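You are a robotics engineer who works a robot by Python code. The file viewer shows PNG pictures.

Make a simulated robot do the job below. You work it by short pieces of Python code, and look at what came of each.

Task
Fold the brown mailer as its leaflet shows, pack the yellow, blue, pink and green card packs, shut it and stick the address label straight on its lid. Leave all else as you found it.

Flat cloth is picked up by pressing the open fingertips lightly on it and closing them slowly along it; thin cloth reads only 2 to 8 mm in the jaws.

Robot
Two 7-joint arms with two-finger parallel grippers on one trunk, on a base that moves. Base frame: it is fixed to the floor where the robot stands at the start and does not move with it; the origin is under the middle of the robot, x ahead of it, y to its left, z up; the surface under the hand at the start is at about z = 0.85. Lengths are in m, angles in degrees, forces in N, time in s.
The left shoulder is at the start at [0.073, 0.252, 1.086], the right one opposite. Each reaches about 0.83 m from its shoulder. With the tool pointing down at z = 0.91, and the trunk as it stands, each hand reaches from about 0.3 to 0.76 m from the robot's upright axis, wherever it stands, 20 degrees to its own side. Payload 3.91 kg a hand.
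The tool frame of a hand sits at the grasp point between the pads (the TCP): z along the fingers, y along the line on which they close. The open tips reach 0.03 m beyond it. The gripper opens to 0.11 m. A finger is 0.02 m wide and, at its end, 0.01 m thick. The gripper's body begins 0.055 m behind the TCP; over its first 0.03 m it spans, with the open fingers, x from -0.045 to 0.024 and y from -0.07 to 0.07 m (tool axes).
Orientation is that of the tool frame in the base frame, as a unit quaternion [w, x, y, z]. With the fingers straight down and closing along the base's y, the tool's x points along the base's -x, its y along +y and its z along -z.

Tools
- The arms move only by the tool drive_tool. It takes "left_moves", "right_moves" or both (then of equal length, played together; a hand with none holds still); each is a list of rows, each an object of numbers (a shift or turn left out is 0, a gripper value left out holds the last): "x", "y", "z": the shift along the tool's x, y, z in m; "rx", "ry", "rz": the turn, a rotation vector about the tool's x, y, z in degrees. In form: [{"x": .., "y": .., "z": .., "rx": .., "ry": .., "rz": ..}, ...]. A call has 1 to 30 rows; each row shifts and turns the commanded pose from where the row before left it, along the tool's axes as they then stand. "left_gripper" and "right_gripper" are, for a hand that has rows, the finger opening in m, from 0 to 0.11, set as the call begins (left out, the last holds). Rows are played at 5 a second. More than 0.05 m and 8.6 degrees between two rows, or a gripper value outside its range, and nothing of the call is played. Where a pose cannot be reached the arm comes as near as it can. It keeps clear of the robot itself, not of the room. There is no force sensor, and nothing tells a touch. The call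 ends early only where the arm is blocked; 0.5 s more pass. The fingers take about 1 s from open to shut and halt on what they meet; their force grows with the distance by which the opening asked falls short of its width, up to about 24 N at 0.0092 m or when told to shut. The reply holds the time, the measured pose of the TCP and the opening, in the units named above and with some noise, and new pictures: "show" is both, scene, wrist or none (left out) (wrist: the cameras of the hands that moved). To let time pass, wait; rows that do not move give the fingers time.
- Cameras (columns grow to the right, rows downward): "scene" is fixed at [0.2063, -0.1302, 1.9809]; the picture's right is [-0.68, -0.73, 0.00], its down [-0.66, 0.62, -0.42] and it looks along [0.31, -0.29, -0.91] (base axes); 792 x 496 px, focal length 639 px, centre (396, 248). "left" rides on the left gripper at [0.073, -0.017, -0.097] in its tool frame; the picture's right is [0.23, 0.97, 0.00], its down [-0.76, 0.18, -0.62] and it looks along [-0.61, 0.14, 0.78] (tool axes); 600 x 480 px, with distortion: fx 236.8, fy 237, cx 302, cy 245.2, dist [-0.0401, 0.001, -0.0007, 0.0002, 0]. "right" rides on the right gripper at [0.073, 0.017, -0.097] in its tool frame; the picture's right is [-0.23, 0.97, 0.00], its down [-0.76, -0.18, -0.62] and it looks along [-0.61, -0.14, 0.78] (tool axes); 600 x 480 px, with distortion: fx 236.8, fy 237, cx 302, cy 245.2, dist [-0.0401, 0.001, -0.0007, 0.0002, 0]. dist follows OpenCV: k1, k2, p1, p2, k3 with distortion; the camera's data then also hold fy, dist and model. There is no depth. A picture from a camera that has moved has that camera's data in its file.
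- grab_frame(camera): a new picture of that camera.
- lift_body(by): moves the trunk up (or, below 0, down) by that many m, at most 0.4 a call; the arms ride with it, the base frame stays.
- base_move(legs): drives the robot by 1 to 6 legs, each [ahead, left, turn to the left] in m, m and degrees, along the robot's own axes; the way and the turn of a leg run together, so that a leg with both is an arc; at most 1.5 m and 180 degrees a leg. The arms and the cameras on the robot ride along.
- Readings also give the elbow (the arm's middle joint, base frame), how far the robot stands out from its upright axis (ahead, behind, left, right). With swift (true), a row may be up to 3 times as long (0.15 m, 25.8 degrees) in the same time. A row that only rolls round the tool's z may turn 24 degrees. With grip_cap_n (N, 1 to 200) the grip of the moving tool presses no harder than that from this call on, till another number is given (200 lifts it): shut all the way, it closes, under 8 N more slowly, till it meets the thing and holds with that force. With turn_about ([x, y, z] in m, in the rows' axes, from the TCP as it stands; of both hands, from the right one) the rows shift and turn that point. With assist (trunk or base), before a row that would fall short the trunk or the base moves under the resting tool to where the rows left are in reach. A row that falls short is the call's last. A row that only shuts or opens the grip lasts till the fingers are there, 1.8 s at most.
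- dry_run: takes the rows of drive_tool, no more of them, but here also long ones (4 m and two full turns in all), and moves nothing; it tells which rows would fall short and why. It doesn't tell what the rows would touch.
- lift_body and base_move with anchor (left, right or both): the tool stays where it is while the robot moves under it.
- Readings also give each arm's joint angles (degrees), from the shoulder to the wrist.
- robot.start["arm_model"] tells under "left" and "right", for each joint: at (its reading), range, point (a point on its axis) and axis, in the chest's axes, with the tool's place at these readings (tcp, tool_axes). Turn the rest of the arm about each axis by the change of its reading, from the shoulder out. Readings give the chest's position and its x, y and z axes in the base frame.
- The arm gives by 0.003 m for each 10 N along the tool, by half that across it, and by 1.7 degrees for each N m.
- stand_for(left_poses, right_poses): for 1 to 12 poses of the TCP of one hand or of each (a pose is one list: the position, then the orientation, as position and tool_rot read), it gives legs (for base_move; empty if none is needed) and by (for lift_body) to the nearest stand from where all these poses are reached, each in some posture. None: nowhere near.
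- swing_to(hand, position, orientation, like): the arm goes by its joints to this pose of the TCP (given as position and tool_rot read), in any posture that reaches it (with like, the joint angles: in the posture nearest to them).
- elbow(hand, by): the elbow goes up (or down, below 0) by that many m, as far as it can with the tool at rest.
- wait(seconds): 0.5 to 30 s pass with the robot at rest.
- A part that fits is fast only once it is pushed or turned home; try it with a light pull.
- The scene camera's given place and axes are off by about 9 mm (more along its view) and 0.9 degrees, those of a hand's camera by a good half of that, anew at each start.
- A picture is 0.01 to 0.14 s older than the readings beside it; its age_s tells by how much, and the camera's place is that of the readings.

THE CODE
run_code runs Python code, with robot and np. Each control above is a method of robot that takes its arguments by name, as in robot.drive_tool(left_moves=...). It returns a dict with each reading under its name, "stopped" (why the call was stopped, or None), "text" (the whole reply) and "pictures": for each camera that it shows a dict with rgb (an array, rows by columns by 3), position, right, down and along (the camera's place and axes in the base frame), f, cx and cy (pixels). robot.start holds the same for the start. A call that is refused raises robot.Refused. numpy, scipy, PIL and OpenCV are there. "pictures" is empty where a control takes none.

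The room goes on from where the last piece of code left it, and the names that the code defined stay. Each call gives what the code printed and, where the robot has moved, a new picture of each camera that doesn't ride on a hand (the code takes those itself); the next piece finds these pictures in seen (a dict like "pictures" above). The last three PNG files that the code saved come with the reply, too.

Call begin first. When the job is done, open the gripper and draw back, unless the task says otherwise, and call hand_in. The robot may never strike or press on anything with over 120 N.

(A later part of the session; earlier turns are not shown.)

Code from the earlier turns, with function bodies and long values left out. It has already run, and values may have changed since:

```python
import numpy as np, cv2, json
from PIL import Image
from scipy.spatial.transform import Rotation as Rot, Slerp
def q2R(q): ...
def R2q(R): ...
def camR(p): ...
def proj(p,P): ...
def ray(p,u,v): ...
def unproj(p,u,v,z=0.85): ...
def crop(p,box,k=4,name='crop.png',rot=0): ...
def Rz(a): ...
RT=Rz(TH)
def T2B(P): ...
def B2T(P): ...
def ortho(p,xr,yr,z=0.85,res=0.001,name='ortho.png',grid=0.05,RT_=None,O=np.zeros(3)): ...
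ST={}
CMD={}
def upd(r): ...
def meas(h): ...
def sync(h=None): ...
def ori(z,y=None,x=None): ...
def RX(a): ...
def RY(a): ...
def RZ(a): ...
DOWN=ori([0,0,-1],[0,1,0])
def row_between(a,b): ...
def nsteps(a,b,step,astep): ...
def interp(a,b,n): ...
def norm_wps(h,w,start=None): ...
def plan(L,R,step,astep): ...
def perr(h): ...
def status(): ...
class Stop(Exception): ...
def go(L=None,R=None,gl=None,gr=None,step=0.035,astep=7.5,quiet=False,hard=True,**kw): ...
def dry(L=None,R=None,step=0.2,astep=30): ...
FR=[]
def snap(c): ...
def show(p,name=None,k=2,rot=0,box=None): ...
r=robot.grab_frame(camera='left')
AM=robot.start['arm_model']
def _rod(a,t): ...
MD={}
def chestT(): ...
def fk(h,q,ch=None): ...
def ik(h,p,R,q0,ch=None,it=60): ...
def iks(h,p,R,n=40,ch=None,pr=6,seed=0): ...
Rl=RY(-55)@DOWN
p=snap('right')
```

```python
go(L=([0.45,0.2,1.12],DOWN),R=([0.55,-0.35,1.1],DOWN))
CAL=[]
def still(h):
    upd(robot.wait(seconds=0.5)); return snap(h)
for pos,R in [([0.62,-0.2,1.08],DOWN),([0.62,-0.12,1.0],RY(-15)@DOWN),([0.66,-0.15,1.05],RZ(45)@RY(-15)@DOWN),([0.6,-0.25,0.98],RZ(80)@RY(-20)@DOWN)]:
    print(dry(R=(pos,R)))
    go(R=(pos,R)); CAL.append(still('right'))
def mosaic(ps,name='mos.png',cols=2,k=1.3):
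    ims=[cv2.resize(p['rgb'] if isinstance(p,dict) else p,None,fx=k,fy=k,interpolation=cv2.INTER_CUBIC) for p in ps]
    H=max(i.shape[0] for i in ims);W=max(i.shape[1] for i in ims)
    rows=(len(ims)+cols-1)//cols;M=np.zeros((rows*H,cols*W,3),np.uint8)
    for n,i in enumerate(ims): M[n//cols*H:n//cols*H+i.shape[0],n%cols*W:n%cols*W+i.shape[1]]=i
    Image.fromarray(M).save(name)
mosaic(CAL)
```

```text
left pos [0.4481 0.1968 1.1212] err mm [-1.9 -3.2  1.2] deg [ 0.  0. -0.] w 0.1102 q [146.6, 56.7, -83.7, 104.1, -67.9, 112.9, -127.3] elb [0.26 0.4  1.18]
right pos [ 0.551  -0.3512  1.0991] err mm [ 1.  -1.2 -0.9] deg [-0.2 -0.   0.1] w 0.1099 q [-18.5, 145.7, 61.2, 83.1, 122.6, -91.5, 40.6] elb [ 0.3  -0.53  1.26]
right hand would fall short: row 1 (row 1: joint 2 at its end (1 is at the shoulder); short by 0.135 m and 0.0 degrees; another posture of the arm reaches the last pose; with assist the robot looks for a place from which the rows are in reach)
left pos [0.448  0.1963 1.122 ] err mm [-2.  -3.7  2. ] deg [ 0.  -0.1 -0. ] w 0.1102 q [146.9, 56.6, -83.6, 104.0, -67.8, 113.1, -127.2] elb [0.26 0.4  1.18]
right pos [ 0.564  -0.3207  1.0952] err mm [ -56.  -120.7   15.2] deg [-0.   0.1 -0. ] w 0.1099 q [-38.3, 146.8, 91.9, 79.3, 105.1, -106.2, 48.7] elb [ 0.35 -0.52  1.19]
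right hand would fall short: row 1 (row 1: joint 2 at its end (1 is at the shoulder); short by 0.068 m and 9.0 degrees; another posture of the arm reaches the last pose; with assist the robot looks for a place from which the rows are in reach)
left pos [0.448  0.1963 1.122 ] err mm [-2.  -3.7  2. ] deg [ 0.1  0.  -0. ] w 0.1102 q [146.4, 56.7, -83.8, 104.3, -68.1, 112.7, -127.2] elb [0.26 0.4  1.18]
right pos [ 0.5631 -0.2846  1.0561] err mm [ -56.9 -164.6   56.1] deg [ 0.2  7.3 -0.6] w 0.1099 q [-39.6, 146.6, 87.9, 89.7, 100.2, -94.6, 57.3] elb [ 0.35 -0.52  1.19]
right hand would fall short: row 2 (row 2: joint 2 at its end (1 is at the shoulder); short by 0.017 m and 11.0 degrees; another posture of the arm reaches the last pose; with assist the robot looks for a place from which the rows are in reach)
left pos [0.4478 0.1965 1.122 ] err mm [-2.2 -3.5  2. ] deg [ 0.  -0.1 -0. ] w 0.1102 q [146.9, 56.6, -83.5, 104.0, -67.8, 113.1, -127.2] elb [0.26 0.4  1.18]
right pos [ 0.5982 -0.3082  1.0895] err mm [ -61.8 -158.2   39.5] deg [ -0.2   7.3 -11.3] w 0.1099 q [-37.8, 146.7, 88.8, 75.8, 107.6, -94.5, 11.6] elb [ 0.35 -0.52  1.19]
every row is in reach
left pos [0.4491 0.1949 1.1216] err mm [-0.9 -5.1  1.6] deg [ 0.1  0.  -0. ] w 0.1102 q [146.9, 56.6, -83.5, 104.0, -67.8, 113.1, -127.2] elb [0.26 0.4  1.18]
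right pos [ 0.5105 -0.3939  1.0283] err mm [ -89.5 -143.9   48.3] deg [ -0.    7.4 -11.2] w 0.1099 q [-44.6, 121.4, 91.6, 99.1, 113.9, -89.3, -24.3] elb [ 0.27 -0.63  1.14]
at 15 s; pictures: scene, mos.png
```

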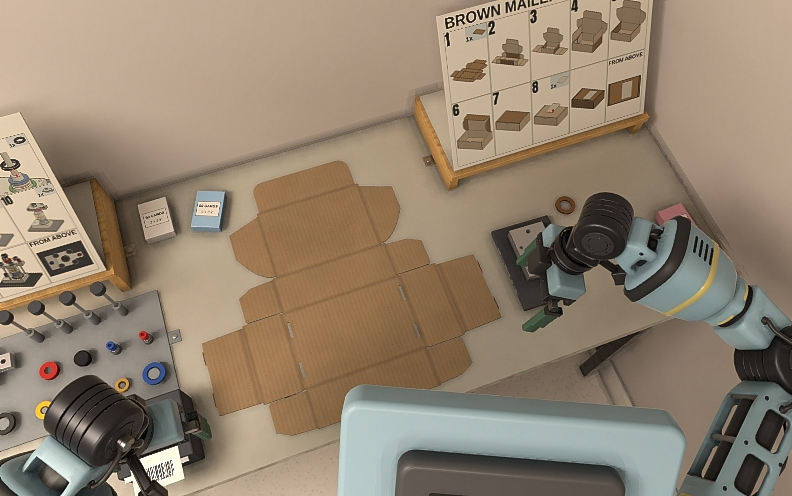

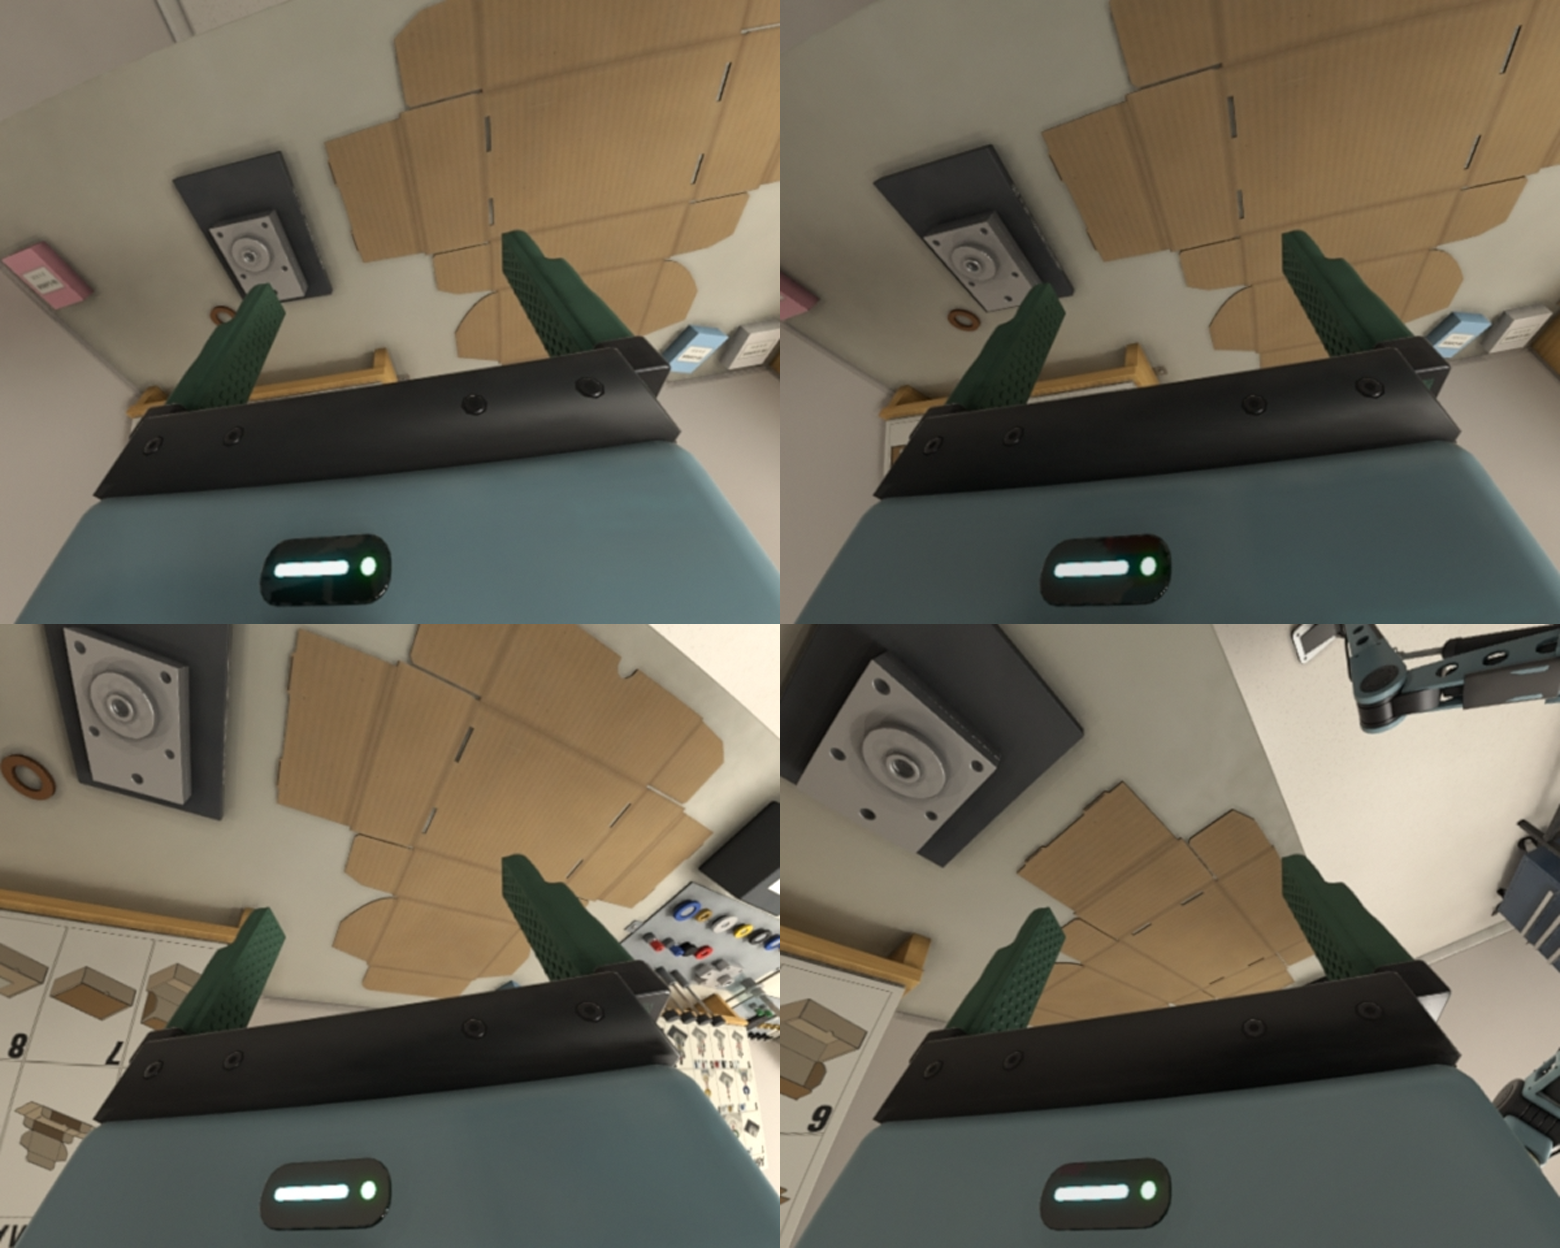

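```python
sync('right')
for i in range(12):
    r=upd(robot.wait(seconds=0.5)); print(r['time'],meas('left')[0].round(4),meas('right')[0].round(4),r['robot x, y, heading'],r['chest position'],r['left_joint angles'])
print(r['text'])
print(dry(R=([0.62,-0.2,1.08],DOWN)))
print(robot.dry_run(right_moves=[dict(y=0.01)]))
```

```text
15.8 [0.4491 0.1944 1.1218] [ 0.5106 -0.3943  1.0282] [-0.0465, -0.102, -23.9] [0.0047, -0.1264, 1.096] [146.9, 56.6, -83.5, 104.0, -67.8, 113.1, -127.2]
16.3 [0.4491 0.1944 1.1218] [ 0.5106 -0.3942  1.0282] [-0.0465, -0.102, -23.9] [0.0047, -0.1264, 1.096] [146.9, 56.6, -83.5, 104.0, -67.8, 113.1, -127.2]
16.8 [0.4491 0.1944 1.1218] [ 0.5106 -0.3942  1.0282] [-0.0465, -0.102, -23.9] [0.0047, -0.1264, 1.096] [146.9, 56.6, -83.5, 104.0, -67.8, 113.1, -127.2]
17.3 [0.4491 0.1944 1.1218] [ 0.5106 -0.3943  1.0282] [-0.0465, -0.102, -23.9] [0.0047, -0.1264, 1.096] [146.9, 56.6, -83.5, 104.0, -67.8, 113.1, -127.2]
17.8 [0.4491 0.1944 1.1218] [ 0.5106 -0.3943  1.0282] [-0.0465, -0.102, -23.9] [0.0047, -0.1264, 1.096] [146.9, 56.6, -83.5, 104.0, -67.8, 113.1, -127.2]
18.3 [0.4491 0.1944 1.1218] [ 0.5106 -0.3943  1.0282] [-0.0465, -0.102, -23.9] [0.0047, -0.1264, 1.096] [146.9, 56.6, -83.5, 104.0, -67.8, 113.1, -127.2]
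18.8 [0.4491 0.1944 1.1218] [ 0.5106 -0.3943  1.0282] [-0.0465, -0.102, -23.9] [0.0047, -0.1264, 1.096] [146.9, 56.6, -83.5, 104.0, -67.8, 113.1, -127.2]
19.4 [0.4491 0.1944 1.1218] [ 0.5106 -0.3943  1.0282] [-0.0465, -0.102, -23.9] [0.0047, -0.1264, 1.096] [146.9, 56.6, -83.5, 104.0, -67.8, 113.1, -127.2]
19.9 [0.4491 0.1944 1.1218] [ 0.5106 -0.3943  1.0282] [-0.0465, -0.102, -23.9] [0.0047, -0.1264, 1.096] [146.9, 56.6, -83.5, 104.0, -67.8, 113.1, -127.2]
20.4 [0.4491 0.1944 1.1218] [ 0.5106 -0.3943  1.0282] [-0.0465, -0.102, -23.9] [0.0047, -0.1264, 1.096] [146.9, 56.6, -83.5, 104.0, -67.8, 113.1, -127.2]
20.9 [0.4491 0.1944 1.1218] [ 0.5106 -0.3943  1.0282] [-0.0465, -0.102, -23.9] [0.0047, -0.1264, 1.096] [146.9, 56.6, -83.5, 104.0, -67.8, 113.1, -127.2]
21.4 [0.4491 0.1944 1.1218] [ 0.5106 -0.3943  1.0282] [-0.0465, -0.102, -23.9] [0.0047, -0.1264, 1.096] [146.9, 56.6, -83.5, 104.0, -67.8, 113.1, -127.2]
time: 21.4
left_position: [0.4893, -0.0051, 1.1218]
left_tool_rot: [0.0, 0.208, 0.978, 0.001]
left_width: 0.1102
left_joint angles: [146.9, 56.6, -83.5, 104.0, -67.8, 113.1, -127.2]
left_elbow: [0.4009, 0.2613, 1.1814]
right_position: [0.3061, -0.5679, 1.0282]
right_tool_rot: [0.12, -0.365, 0.916, 0.115]
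right_width: 0.1099
right_joint angles: [-44.6, 121.5, 91.6, 99.0, 113.9, -89.4, -24.1]
right_elbow: [-0.013, -0.686, 1.1352]
trunk travel left (down, up): [-0.35, 0.164]
robot x, y, heading: [-0.0465, -0.102, -23.9]
stands out: [0.578, 0.306, 0.584, 0.588]
chest position: [0.0047, -0.1264, 1.096]
chest axes: [[0.7855, -0.3475, -0.5121], [0.4046, 0.9145, 0.0], [0.4683, -0.2072, 0.8589]]
right hand would fall short: row 2, 3 (row 2: joint 2 at its end (1 is at the shoulder); short by 0.02 m and 6.0 degrees; another posture of the arm reaches the last pose; with assist the robot looks for a place from which the rows are in reach)
{'stopped': None, 'text': 'every row is in reach', 'every row is in reach': '', 'pictures': {}}
at 21 s; pictures: scene
```

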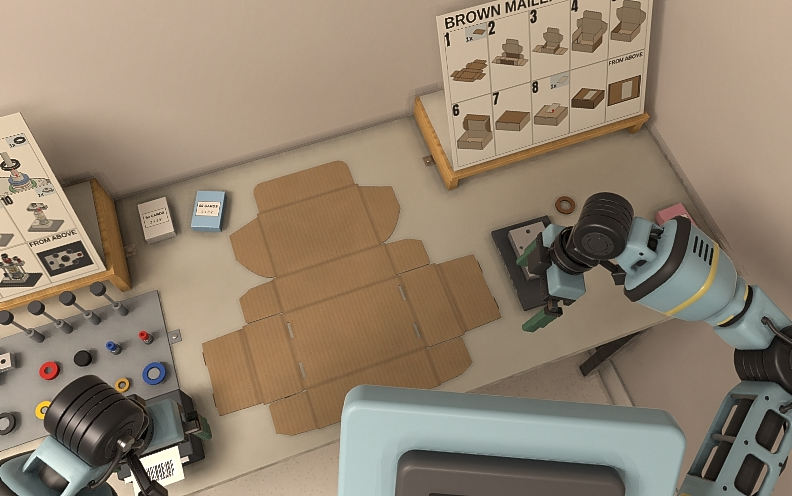

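```python
_go0=go
def go(L=None,R=None,gl=None,gr=None,step=0.035,astep=7.5,quiet=False,hard=True,free='',fix=False,check=True,tol=0.012,**kw):
    """free: hands ('l','r') that touch nothing -> rebase on measured pose; fix: correct the residual afterwards"""
    tg={}
    for h,w in (('left',L),('right',R)):
        if w is not None:
            w=norm_wps(h,w); tg[h]=w
            if h[0] in free: sync(h)
    L=tg.get('left');R=tg.get('right')
    if check and tg:
        P=plan(L,R,step,astep); n=len(next(iter(P.values())))-1
        idx=sorted(set(np.linspace(0,n,min(n,30)+1).round().astype(int)))
        t=robot.dry_run(**{h+'_moves':[row_between(P[h][a],P[h][b]) for a,b in zip(idx[:-1],idx[1:])] for h in P})['text']
        if 'every row is in reach' not in t:
            print('DRY:',t,'of',len(idx)-1); raise Stop('dry run')
    r=_go0(L,R,gl,gr,step,astep,True,hard,**kw)
    for h in tg:
        e=perr(h)
        if np.linalg.norm(e[0])>tol or np.linalg.norm(e[1])>4:
            print('SHORT?',r['text']); status(); sync(h)
            if hard: raise Stop('short')
    if fix:
        fx={h:[CMD[h]] for h in tg if h[0] in free and (np.linalg.norm(perr(h)[0])>0.0005 or np.linalg.norm(perr(h)[1])>0.3)}
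        if fx:
            for h in fx: sync(h)
            r=_go0(fx.get('left'),fx.get('right'),quiet=True)
    if not quiet: status()
    return r
def swing(h,p,R,like=None):
    a=dict(hand=h,position=[float(v) for v in T2B(p)],orientation=R2q(RT@R))
    if like is not None: a['like']=[float(v) for v in like]
    r=upd(robot.swing_to(**a)); sync(); print(r['stopped']); status(); return r
def lift(by,**k):
    r=upd(robot.lift_body(by=by,**k)); sync(); print(r['stopped'],r['trunk travel left (down, up)'],chestT()[0].round(3),chestT()[1][:,2].round(2),r['stands out']); status(); return r
lift(0.16)
iks('right',[0.6,-0.23,0.89],DOWN,pr=8);
```

```text
None [-0.51, 0.004] [-0.011 -0.113  1.259] [0.14 0.   0.99] [0.58, 0.28, 0.558, 0.544]
left pos [0.4506 0.1988 1.2786] err mm [0. 0. 0.] deg [0. 0. 0.] w 0.1102 q [115.0, 49.1, -77.4, 89.8, -77.7, 115.2, -135.5] elb [0.23 0.37 1.33]
right pos [ 0.5114 -0.3933  1.1872] err mm [0. 0. 0.] deg [0. 0. 0.] w 0.1099 q [-47.5, 136.0, 54.2, 81.6, 132.5, -75.4, -41.8] elb [ 0.23 -0.58  1.39]
margin 26 [  86.    3. -107.   33.   99.  -70.   30.] elbow [ 0.33 -0.35  1.18]
margin 24 [ 74.   1. -60.  33.  53. -84.  27.] elbow [ 0.32 -0.35  1.13]
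margin 24 [ 73.   1. -60.  33.  52. -84.  27.] elbow [ 0.32 -0.35  1.13]
margin 23 [  85.    3. -104.   33.  -85.   71. -149.] elbow [ 0.33 -0.35  1.18]
margin 22 [ 71.  -1. -47.  33.  40. -87.  24.] elbow [ 0.31 -0.34  1.12]
margin 22 [  80.    3.  -84.   33. -104.   77. -150.] elbow [ 0.33 -0.35  1.15]
margin 22 [ 70.  -1. -46.  33.  39. -87.  24.] elbow [ 0.31 -0.34  1.12]
margin 21 [  78.    3.  -75.   33. -113.   80. -151.] elbow [ 0.32 -0.35  1.15]
at 24 s; pictures: scene
```

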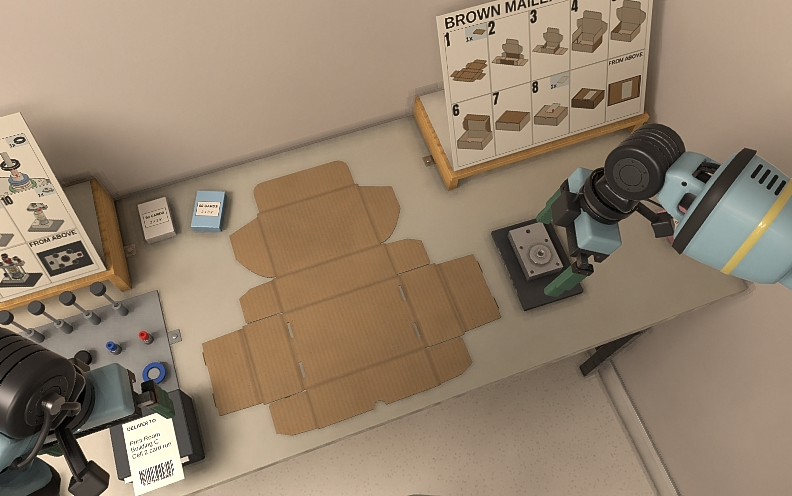

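```python
scFlat=snap('scene')
o=iks('right',[0.42,-0.3,1.08],DOWN,pr=8)
swing('right',[0.42,-0.3,1.08],DOWN,like=[95,30,-80,85,-90,95,-130])
go(R=([0.35,-0.3,1.05],RY(25)@DOWN),free='r')
p=still('right');show(p,rot=180)
```

```text
margin 29 [ 106.   43.  -98.  110.  -85.   86. -113.] elbow [ 0.27 -0.57  1.29]
margin 11 [  84.   41.  -70.  110.   84. -104.   67.] elbow [ 0.27 -0.56  1.2 ]
margin 11 [  84.   41.  -69.  110.  -97.  104. -114.] elbow [ 0.27 -0.56  1.2 ]
margin 9 [  81.   40.  -66.  110.  -98.  106. -114.] elbow [ 0.27 -0.56  1.19]
margin 8 [ 137.   29. -139.  110.  -62.   56. -122.] elbow [ 0.26 -0.51  1.43]
margin 6 [-59. 141.  63. 110. 103. -74.  65.] elbow [ 0.27 -0.56  1.35]
margin 6 [  78.   39.  -62.  110.   80. -109.   66.] elbow [ 0.27 -0.55  1.17]
margin 6 [  78.   39.  -61.  110.   80. -109.   66.] elbow [ 0.27 -0.55  1.17]
None
left pos [0.4486 0.1989 1.28  ] err mm [0. 0. 0.] deg [0. 0. 0.] w 0.1102 q [115.3, 49.2, -77.7, 89.9, -77.6, 115.0, -135.4] elb [0.23 0.37 1.34]
right pos [ 0.4214 -0.2992  1.0799] err mm [0. 0. 0.] deg [0. 0. 0.] w 0.1099 q [92.0, 42.5, -80.2, 109.3, -92.1, 96.7, -113.3] elb [ 0.27 -0.57  1.23]
left pos [0.4486 0.1989 1.2801] err mm [0.  0.  0.1] deg [0. 0. 0.] w 0.1102 q [115.3, 49.2, -77.7, 89.9, -77.6, 115.0, -135.4] elb [0.23 0.37 1.34]
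right pos [ 0.3493 -0.3025  1.049 ] err mm [-0.7 -2.5 -1. ] deg [-0.3 -0.   0.3] w 0.1099 q [86.3, 42.0, -81.2, 107.4, -75.0, 103.9, -112.0] elb [ 0.27 -0.57  1.2 ]
at 33 s; pictures: scene, right.png
```

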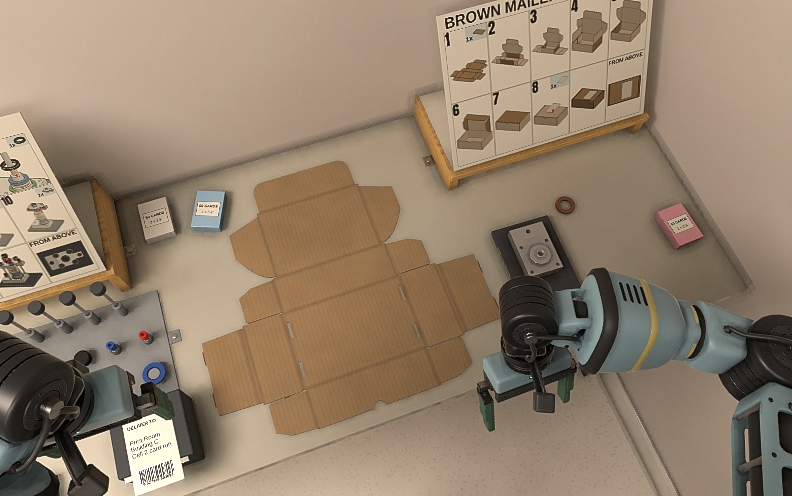

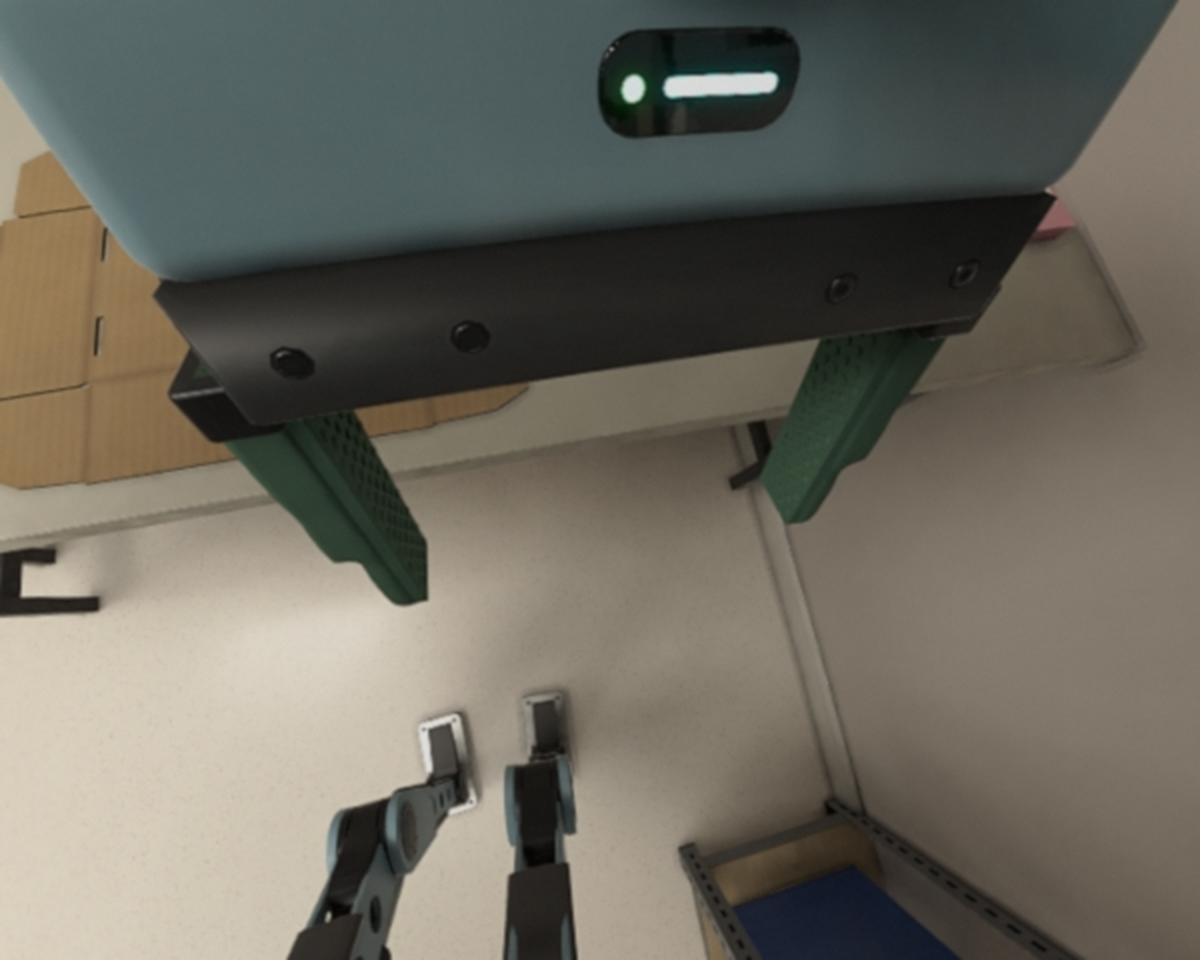

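```python
def base(legs,**k):
    r=upd(robot.base_move(legs=legs,**k)); sync(); print(r['stopped'],B2T(r['robot x, y, heading'][:2]+[0]).round(3),r['robot x, y, heading'][2],chestT()[0].round(3)); return r
go(L=([0.4,0.2,1.15],DOWN),R=([0.42,-0.35,1.12],DOWN),free='lr')
base([[0.1,0,0]]); status()
```

```text
left pos [0.3995 0.2003 1.1499] err mm [-0.5  0.3 -0.1] deg [ 0.  -0.  -0.1] w 0.1102 q [108.5, 61.7, -88.2, 112.0, -81.1, 98.3, -129.1] elb [0.18 0.42 1.29]
right pos [ 0.4179 -0.348   1.1207] err mm [-2.1  2.   0.7] deg [ 0.3 -0.2 -0. ] w 0.1099 q [94.3, 49.2, -75.8, 110.7, -88.3, 101.3, -118.5] elb [ 0.25 -0.6   1.25]
None [ 0.101 -0.115  0.   ] -24.0 [ 0.088 -0.114  1.259]
left pos [0.5021 0.2    1.1495] err mm [0. 0. 0.] deg [0. 0. 0.] w 0.1102 q [108.5, 61.6, -88.2, 111.8, -81.0, 98.4, -129.1] elb [0.29 0.42 1.29]
right pos [ 0.5179 -0.3475  1.1208] err mm [0. 0. 0.] deg [0. 0. 0.] w 0.1099 q [94.3, 49.2, -75.8, 110.7, -88.2, 101.3, -118.5] elb [ 0.35 -0.6   1.25]
at 36 s; pictures: scene
```

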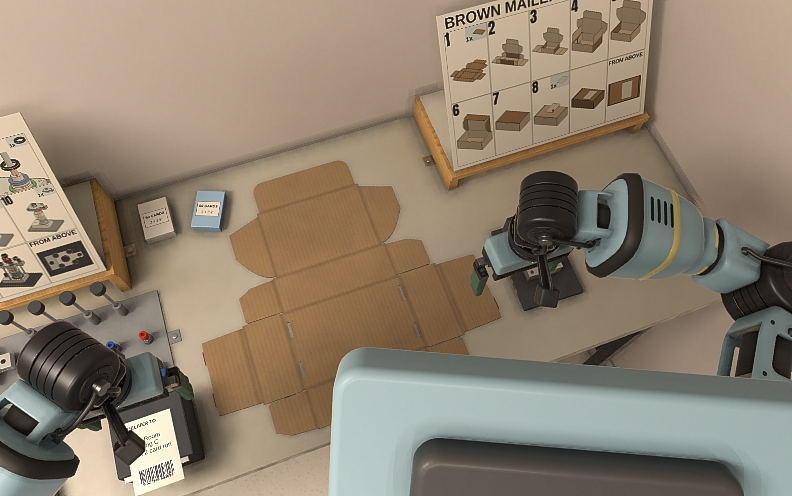

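```python
go(L=([0.45,0.25,1.15],DOWN),free='l',quiet=True)
new=[]
for pos,R in [([0.6,-0.13,1.08],DOWN),([0.56,-0.12,0.96],RY(-15)@DOWN),([0.62,-0.15,1.0],RZ(45)@RY(-10)@DOWN),([0.6,-0.22,0.96],RZ(90)@RY(-20)@DOWN),([0.7,-0.15,1.0],RZ(-30)@RY(-15)@DOWN)]:
    try: go(R=(pos,R),free='r',quiet=True); new.append(still('right')); print(ST['right_joint angles'])
    except Stop as e: print(e)
go(R=([0.45,-0.45,1.12],DOWN),free='r',quiet=True)
for pos,R in [([0.6,-0.1,1.08],DOWN),([0.56,-0.1,0.96],RY(-15)@DOWN),([0.62,-0.08,1.0],RZ(-45)@RY(-10)@DOWN),([0.6,-0.01,0.96],RZ(-90)@RY(-20)@DOWN),([0.7,-0.08,1.0],RZ(30)@RY(-15)@DOWN)]:
    try: go(L=(pos,R),free='l',quiet=True); new.append(still('left')); print(ST['left_joint angles'])
    except Stop as e: print(e)
CAL+=new
mosaic(new,cols=3,k=0.9)
```

```text
[93.6, 9.9, -81.3, 74.7, -96.4, 96.3, -115.8]
[84.4, 13.7, -92.3, 92.6, -118.1, 83.0, -99.0]
[89.8, 17.3, -89.8, 80.3, -101.0, 76.8, -161.1]
DRY: right hand would fall short: row 2, 3, 4, 5, 6, 7 (row 2: joint 7 at its end (1 is at the shoulder); short by 0.004 m and 3.0 degrees; another posture of the arm reaches the last pose; with assist the robot looks for a place from which the rows are in reach) of 7
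dry run
[90.4, 0.5, -90.2, 49.5, -110.2, 82.2, -99.1]
[100.2, 8.7, -91.4, 72.7, -88.0, 89.8, -116.2]
[92.9, 13.5, -103.3, 93.8, -111.2, 74.0, -94.4]
[96.1, 15.2, -98.7, 78.1, -93.4, 71.3, -161.2]
DRY: left hand would fall short: row 2, 3, 4, 5, 6, 7 (row 2: joint 7 at its end (1 is at the shoulder); short by 0.005 m and 3.0 degrees; another posture of the arm reaches the last pose; with assist the robot looks for a place from which the rows are in reach) of 7
dry run
[95.1, -0.7, -100.7, 49.3, -100.5, 77.8, -97.3]
at 61 s; pictures: scene, mos.png
```

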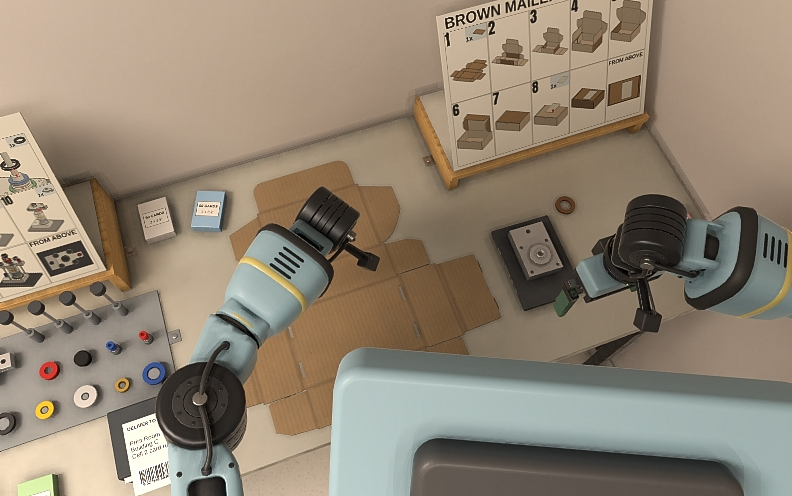

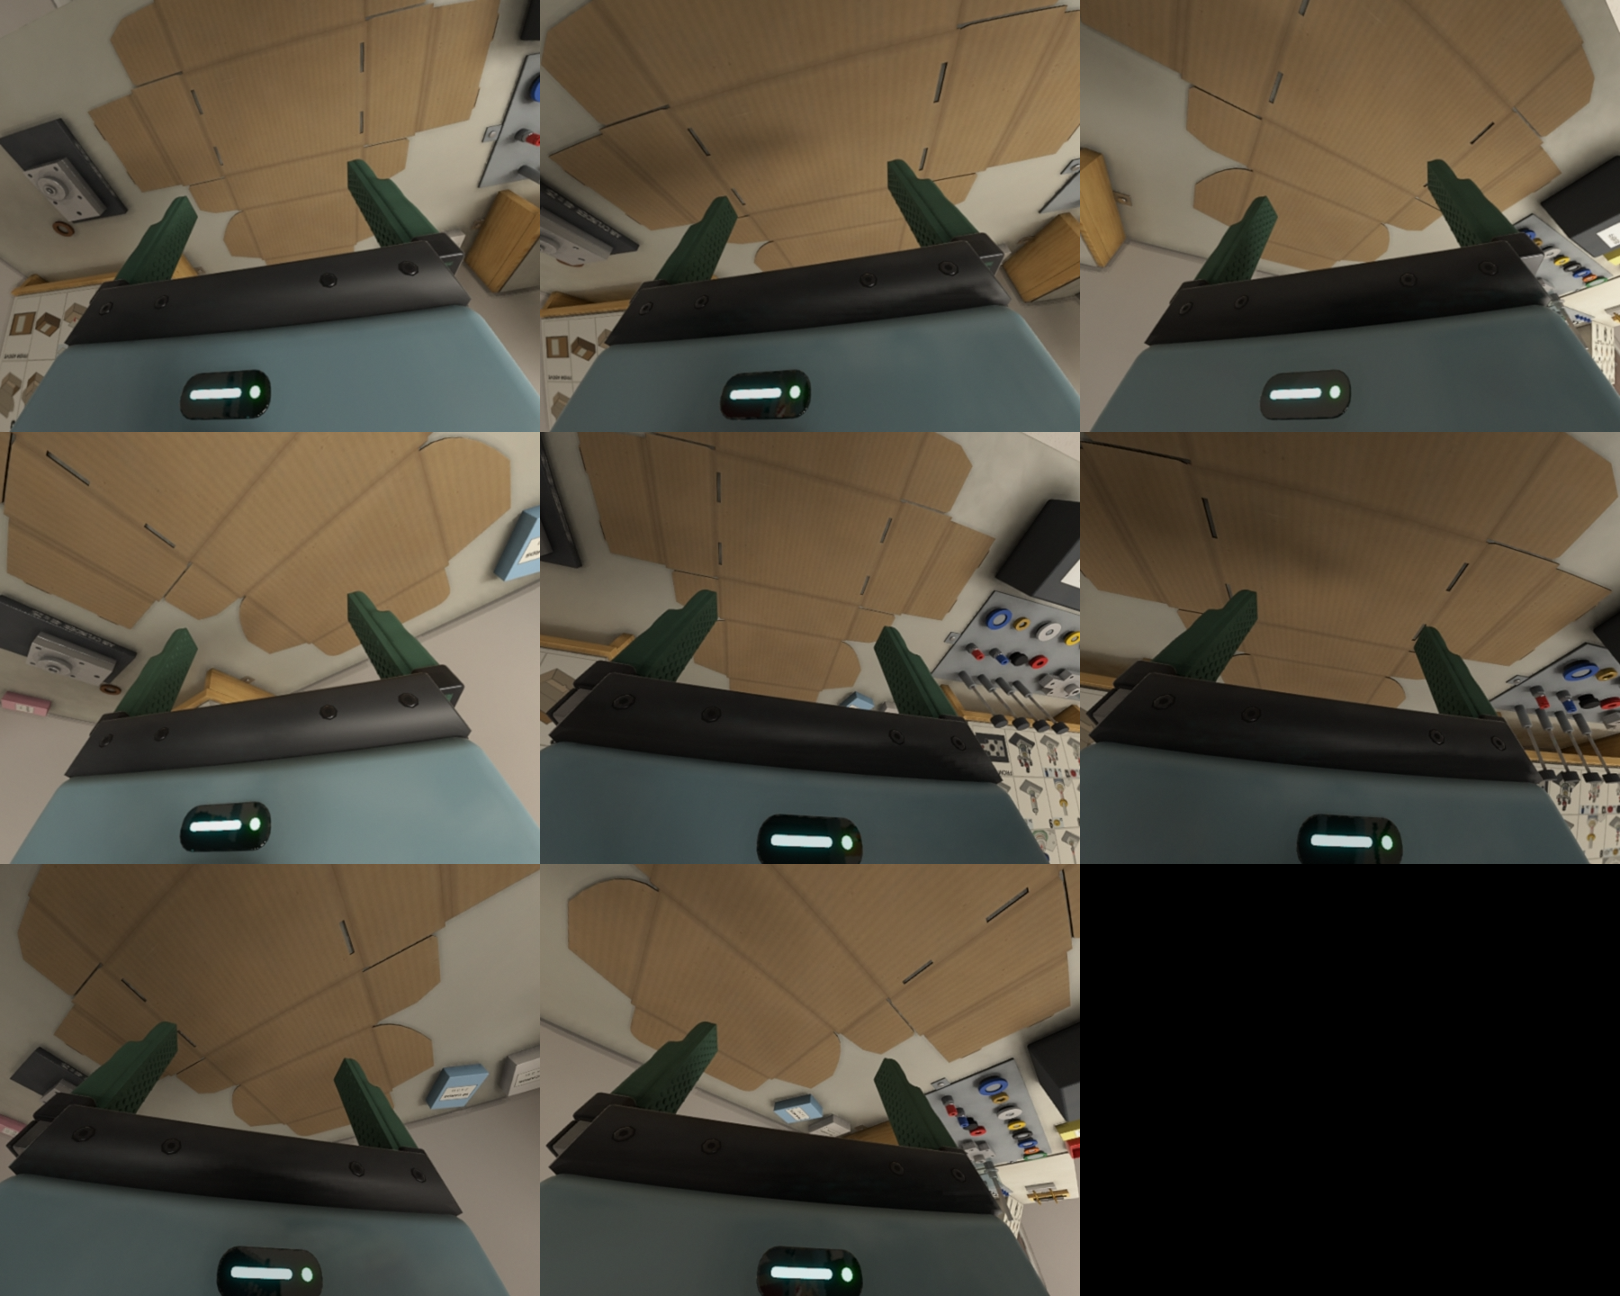

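```python
new=[]
for pos,R in [([0.58,-0.08,1.06],RZ(90)@DOWN),([0.58,-0.08,1.06],RZ(175)@DOWN)]:
    try: go(L=(pos,R),free='l',quiet=True); new.append(still('left')); print(ST['left_joint angles'])
    except Stop as e: print(e)
go(L=[([0.52,0.05,1.1],RZ(90)@DOWN),([0.45,0.25,1.15],DOWN)],free='l',quiet=True)
for pos,R in [([0.58,-0.15,1.06],RZ(-90)@DOWN),([0.58,-0.15,1.06],RZ(-175)@DOWN)]:
    try: go(R=(pos,R),free='r',quiet=True); new.append(still('right')); print(ST['right_joint angles'])
    except Stop as e: print(e)
go(R=[([0.52,-0.3,1.1],RZ(-90)@DOWN),([0.45,-0.45,1.12],DOWN)],free='r',quiet=True)
CAL+=new
mosaic([ortho(p,(0.42,0.98),(-0.42,0.18),res=0.0015,name=None) for p in CAL],cols=4,k=1)
```

```text
[99.0, 14.4, -92.8, 82.0, -88.9, 87.9, -22.8]
[98.8, 14.5, -92.4, 82.5, -88.9, 87.6, 63.1]
[93.5, 14.7, -85.3, 81.8, -94.9, 93.1, -23.0]
[93.0, 14.8, -84.2, 82.7, -95.4, 93.9, 62.5]
at 84 s; pictures: scene, mos.png
```

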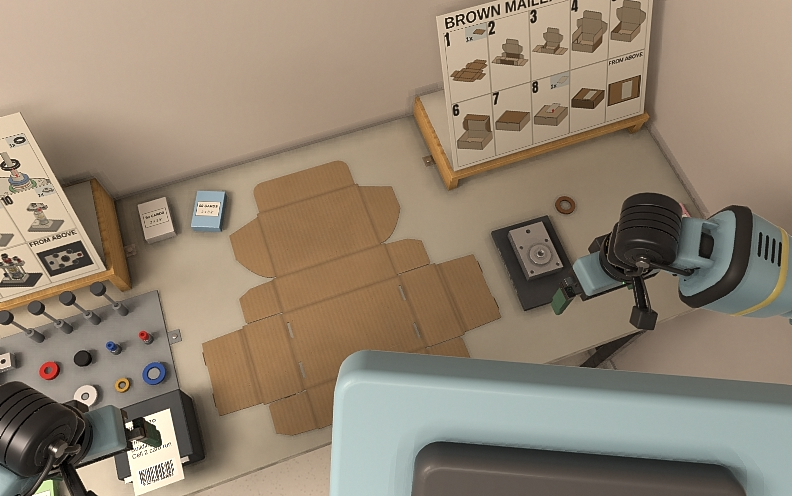

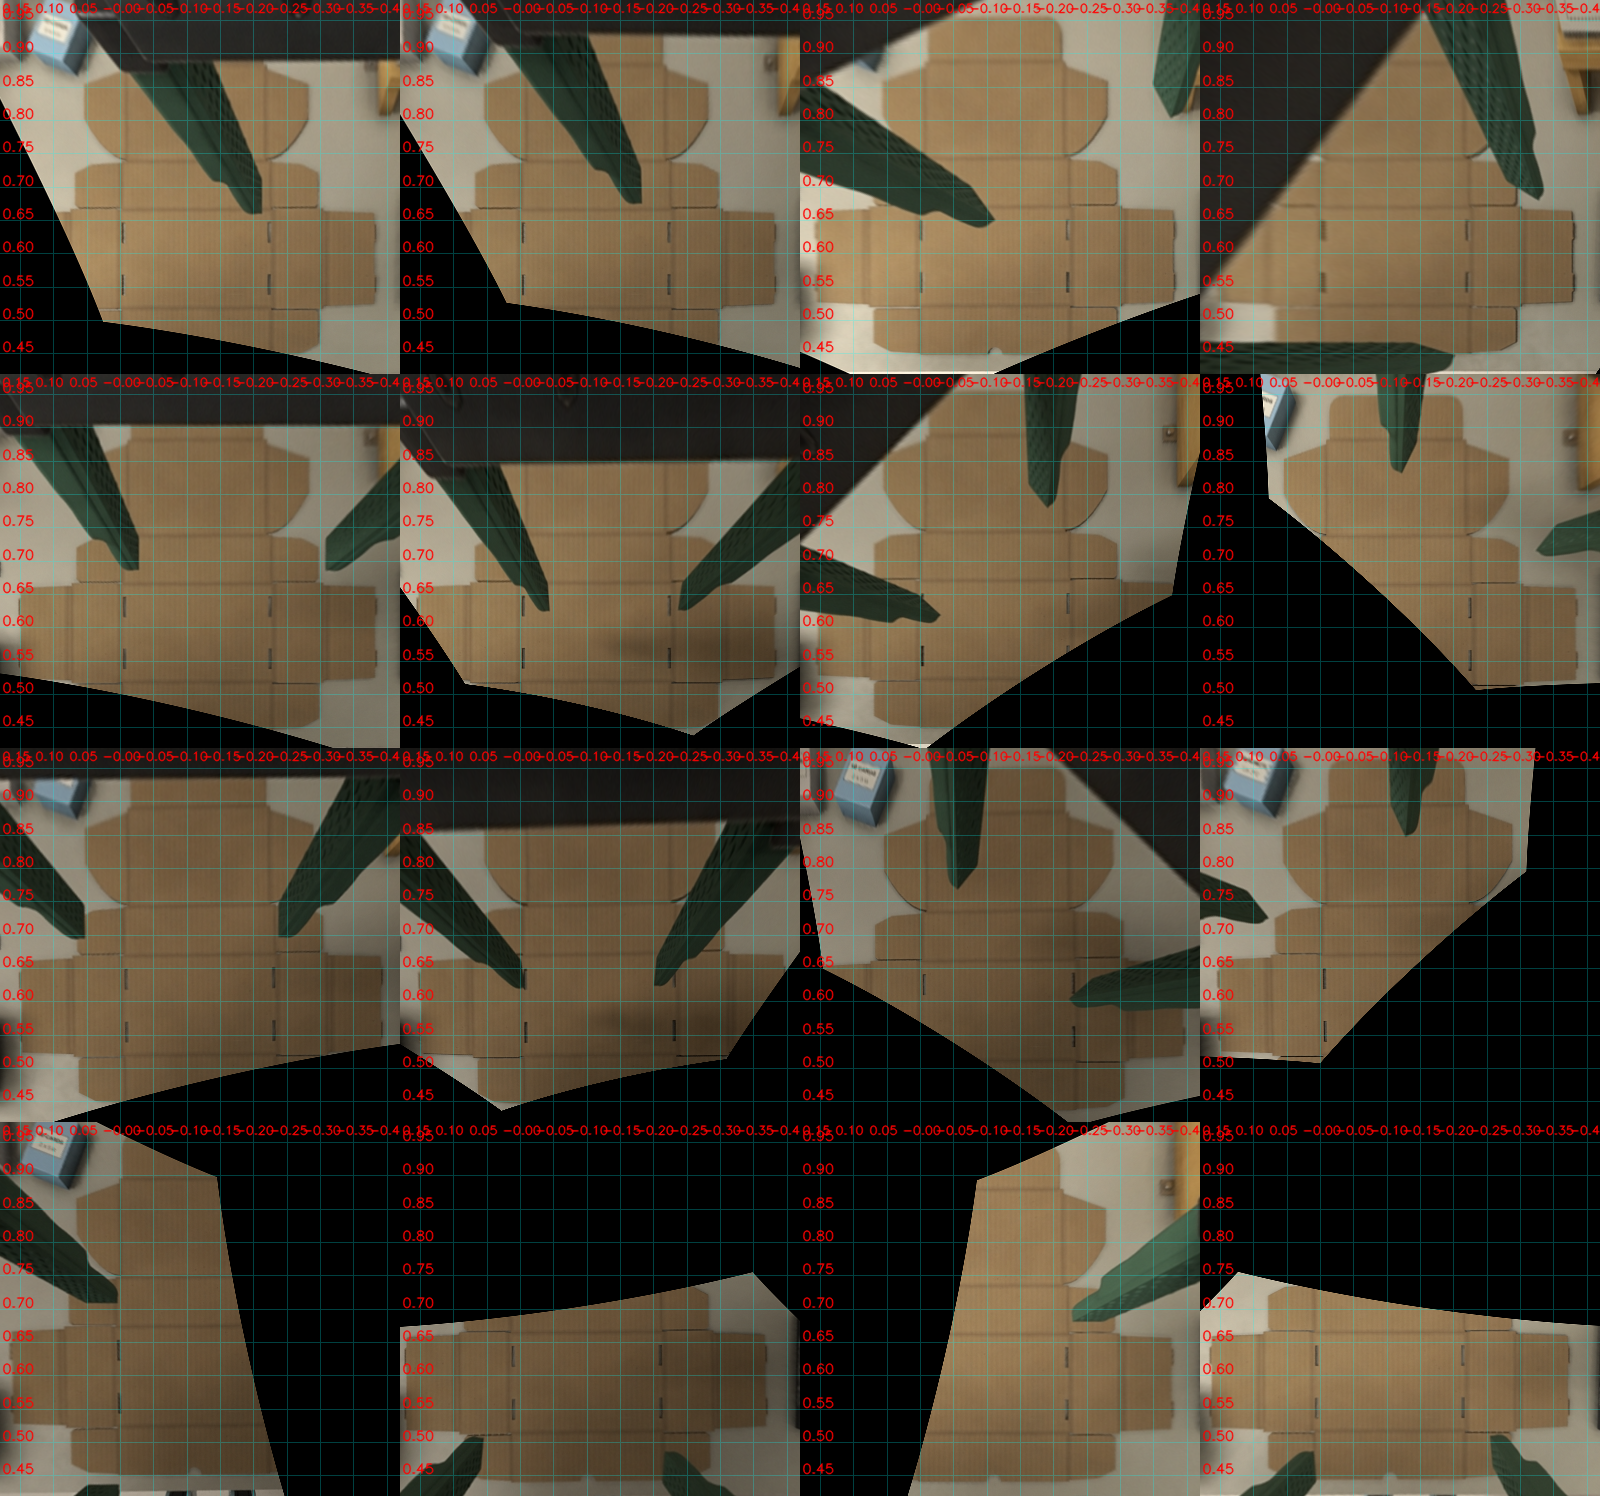

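```python
from scipy.optimize import least_squares
def chroma(im):
    f=im.astype(np.float32)+1; return (f[...,0]-f[...,2])/f.sum(-1)
def handmask(h):
    st=np.stack([p['rgb'].astype(np.float32) for p in CAL if p['cam']==h])
    m=(np.max((st[...,0]-st[...,2])/(st.sum(-1)+3)*(st[...,0]>60),0)<0.07)&(np.median(st[...,0],0)<90)
    m=cv2.morphologyEx(m.astype(np.uint8),cv2.MORPH_OPEN,np.ones((3,3)))
    m[300:]=1
    return cv2.dilate(m,np.ones((9,9)))
HM={h:handmask(h) for h in('left','right')}
XR=(0.42,0.99);YR=(-0.42,0.22);res=0.0005
ref=ortho(scFlat,XR,YR,res=res,name='o1.png')
mosaic([np.repeat(HM[h][...,None]*255,3,2) for h in HM],k=0.6)
```

```text
at 84 s; pictures: o1.png, mos.png
```

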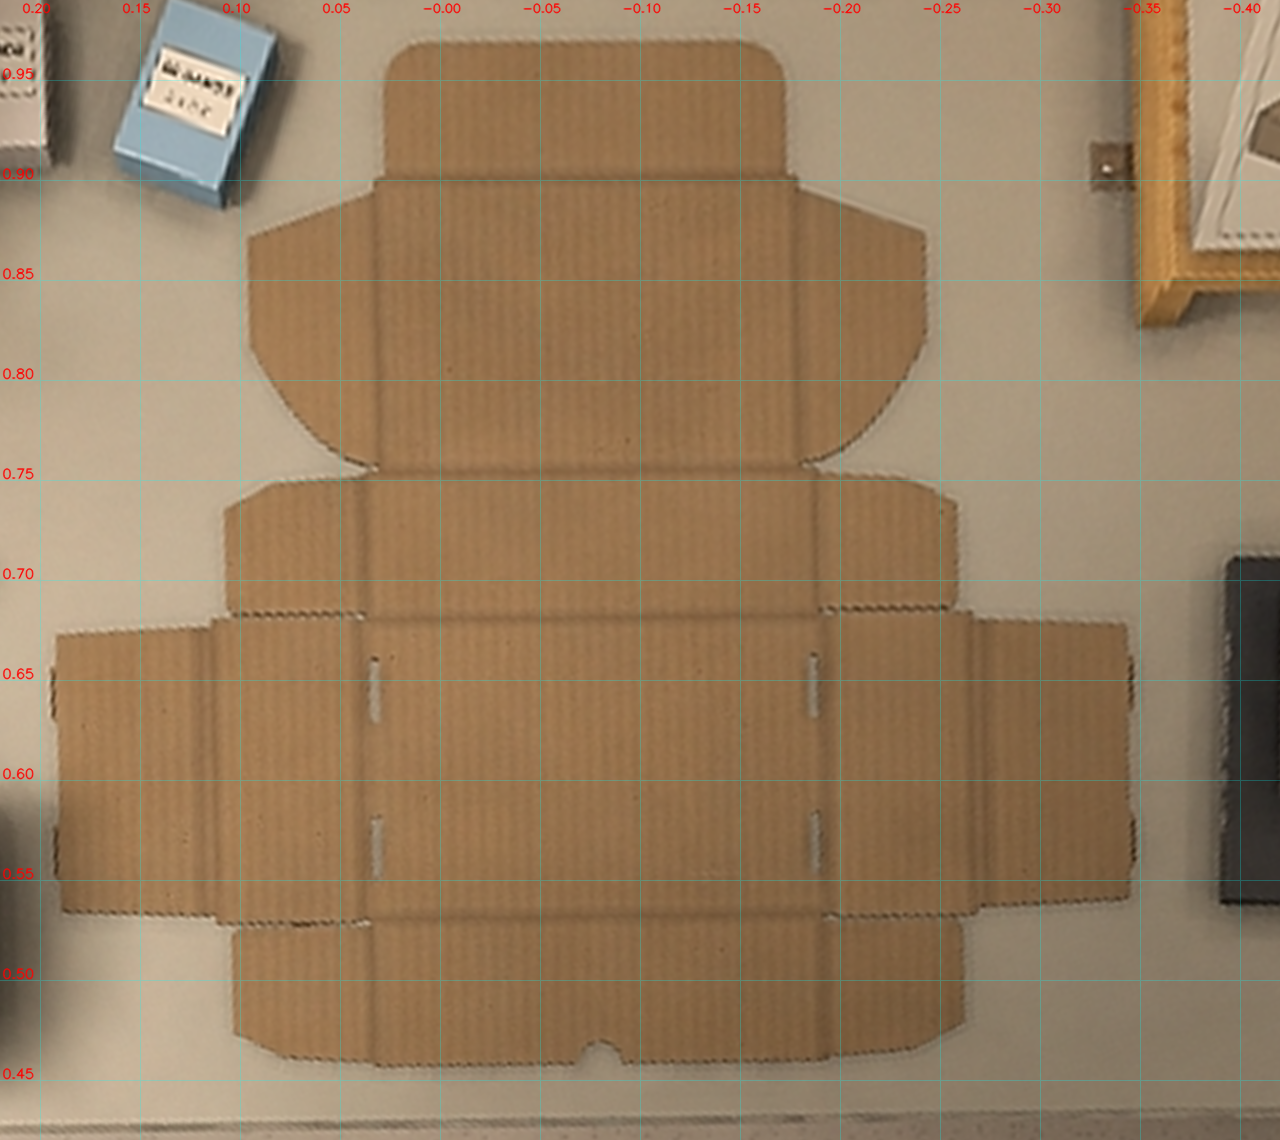

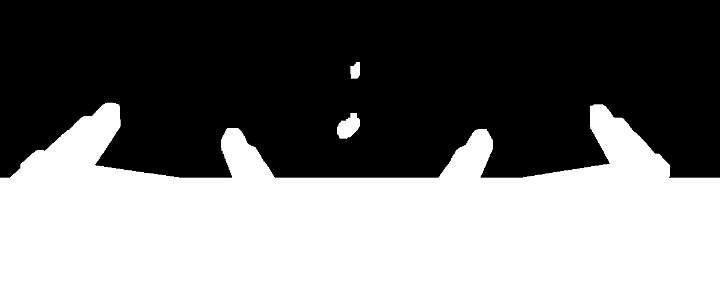

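```python
fpx=[(398,55),(775,52),(376,188),(797,186),(248,238),(925,232),(372,467),(805,464),(226,510),(957,502),(222,617),(965,610),(57,635),(1127,625),(62,912),(1131,897),(228,923),(968,915),(234,1033),(964,1021),(602,1048),(375,690),(814,685),(377,846),(816,843)]
F0=np.array([[XR[1]-v*res,YR[1]-u*res] for u,v in fpx])
COR={'left':np.zeros(6),'right':np.zeros(6),'scene':np.zeros(6)}
def cor(p,c=None):
    c=COR[p['cam']] if c is None else c
    R=camR(p); q=dict(p); R2=Rot.from_rotvec(c[3:]).as_matrix()@R
    q['position']=np.array(p['position'])+c[:3]@R; q['right'],q['down'],q['along']=R2
    return q
def patch(p,img,xy,z,hw,res=0.0005):
    g=np.arange(-hw,hw+1)*res;XX,YY=np.meshgrid(xy[0]+g,xy[1]+g,indexing='ij')
    uv=np.nan_to_num(proj(p,T2B(np.stack([XX,YY,np.full_like(XX,z)],-1))),nan=-10).astype(np.float32)
    return cv2.remap(img,uv[...,0],uv[...,1],cv2.INTER_LINEAR,borderMode=cv2.BORDER_CONSTANT,borderValue=-9)
sref=cv2.GaussianBlur(chroma(scFlat['rgb']),(0,0),0.6)
Fw=F0+np.array([-0.016,-0.034]); zt=0.85
refuv=proj(scFlat,T2B(np.c_[F0,np.full(len(F0),0.85)]))
for it,sw in enumerate([24,10,6]):
    obs=[]
    sc=cor(scFlat)
    for k in range(len(F0)):
        xy=B2T(unproj(sc,*refuv[k],zt))[:2]
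        hw=42 if k>=21 else 28
        tp=patch(sc,sref,xy,zt,hw)
        for n,p in enumerate(CAL):
            pc=cor(p); ci=chroma(p['rgb']); ci[HM[p['cam']]>0]=-9
            w=patch(pc,ci,Fw[k],zt,hw+sw)
            if w.min()<-0.5: continue
            m=cv2.matchTemplate(w,tp,cv2.TM_CCOEFF_NORMED);i,j=np.unravel_index(m.argmax(),m.shape)
            if m.max()<(0.6 if k>=21 else 0.85) or min(i,j)==0 or max(i,j)==2*sw: continue
            di=0.5*(m[i-1,j]-m[i+1,j])/(m[i-1,j]-2*m[i,j]+m[i+1,j]);dj=0.5*(m[i,j-1]-m[i,j+1])/(m[i,j-1]-2*m[i,j]+m[i,j+1])
            P=np.r_[Fw[k]+np.array([i+di-sw,j+dj-sw])*0.0005,zt]
            obs.append((n,k,proj(pc,T2B(P))))
    byn={n:([o[1] for o in obs if o[0]==n],np.array([o[2] for o in obs if o[0]==n])) for n in set(o[0] for o in obs)}
    def resid(x):
        C={'left':x[:6],'right':x[6:12],'scene':x[12:18]};z=x[18];F=x[19:].reshape(-1,2)
        P=T2B(np.c_[F,np.full(len(F),z)]);out=[]
        for n,(ks,uv) in byn.items(): out.append((proj(cor(CAL[n],C[CAL[n]['cam']]),P[ks])-uv).ravel())
        out.append((proj(cor(scFlat,C['scene']),P)-refuv).ravel()*2)
        out.append(np.r_[x[:3]/0.005,x[3:6]/0.01,x[6:9]/0.005,x[9:12]/0.01,x[12:15]/0.012,x[15:18]/0.016]*0.5)
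        return np.concatenate(out)
    x0=np.r_[COR['left'],COR['right'],COR['scene'],zt,Fw.ravel()]
    so=least_squares(resid,x0,loss='soft_l1',f_scale=0.5,x_scale=0.01);x=so.x
    COR={'left':x[:6],'right':x[6:12],'scene':x[12:18]};zt=x[18];Fw=x[19:].reshape(-1,2)
    print(len(obs),'rms',np.sqrt(np.mean(so.fun**2)),'med',np.median(np.abs(so.fun)),'z',zt)
    for c in COR: print(c,(COR[c][:3]*1000).round(1),np.degrees(COR[c][3:]).round(2))
print(Fw.round(4))
```

```text
145 rms 0.5640912015715515 med 0.26913280473750945 z 0.850770708342433
left [5.2 1.9 3.3] [-0.49 -0.38 -0.67]
right [ 4.4 -0.8 -1.4] [ 0.03 -0.05 -0.04]
scene [ 5.  -5.4  4.4] [ 0.43 -1.47 -0.23]
168 rms 0.565866770177833 med 0.27527585112390796 z 0.8511414849881525
left [5.7 2.1 3. ] [-0.5  -0.34 -0.65]
right [ 4.4 -0.5 -1.8] [ 0.02 -0.06 -0.02]
scene [ 4.  -5.1  4.2] [ 0.41 -1.51 -0.21]
168 rms 0.5305332550034461 med 0.26435632735687875 z 0.8511999528052555
left [5.8 2.  3.1] [-0.47 -0.34 -0.65]
right [ 4.4 -0.5 -1.7] [ 0.   -0.07 -0.02]
scene [ 4.3 -5.3  4.6] [ 0.43 -1.49 -0.21]
[[ 9.433e-01 -1.670e-02]
 [ 9.444e-01 -2.033e-01]
 [ 8.780e-01 -5.100e-03]
 [ 8.785e-01 -2.135e-01]
 [ 8.538e-01  5.890e-02]
 [ 8.555e-01 -2.770e-01]
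 [ 7.412e-01 -8.000e-04]
 [ 7.413e-01 -2.165e-01]
 [ 7.203e-01  7.220e-02]
 [ 7.220e-01 -2.915e-01]
 [ 6.673e-01  7.460e-02]
 [ 6.685e-01 -2.949e-01]
 [ 6.593e-01  1.557e-01]
 [ 6.602e-01 -3.759e-01]
 [ 5.238e-01  1.560e-01]
 [ 5.255e-01 -3.764e-01]
 [ 5.177e-01  7.350e-02]
 [ 5.175e-01 -2.944e-01]
 [ 4.629e-01  7.170e-02]
 [ 4.644e-01 -2.922e-01]
 [ 4.533e-01 -1.110e-01]
 [ 6.311e-01 -1.000e-03]
 [ 6.326e-01 -2.191e-01]
 [ 5.542e-01 -1.000e-03]
 [ 5.536e-01 -2.188e-01]]
at 84 s; pictures: none, as the robot has not moved
```

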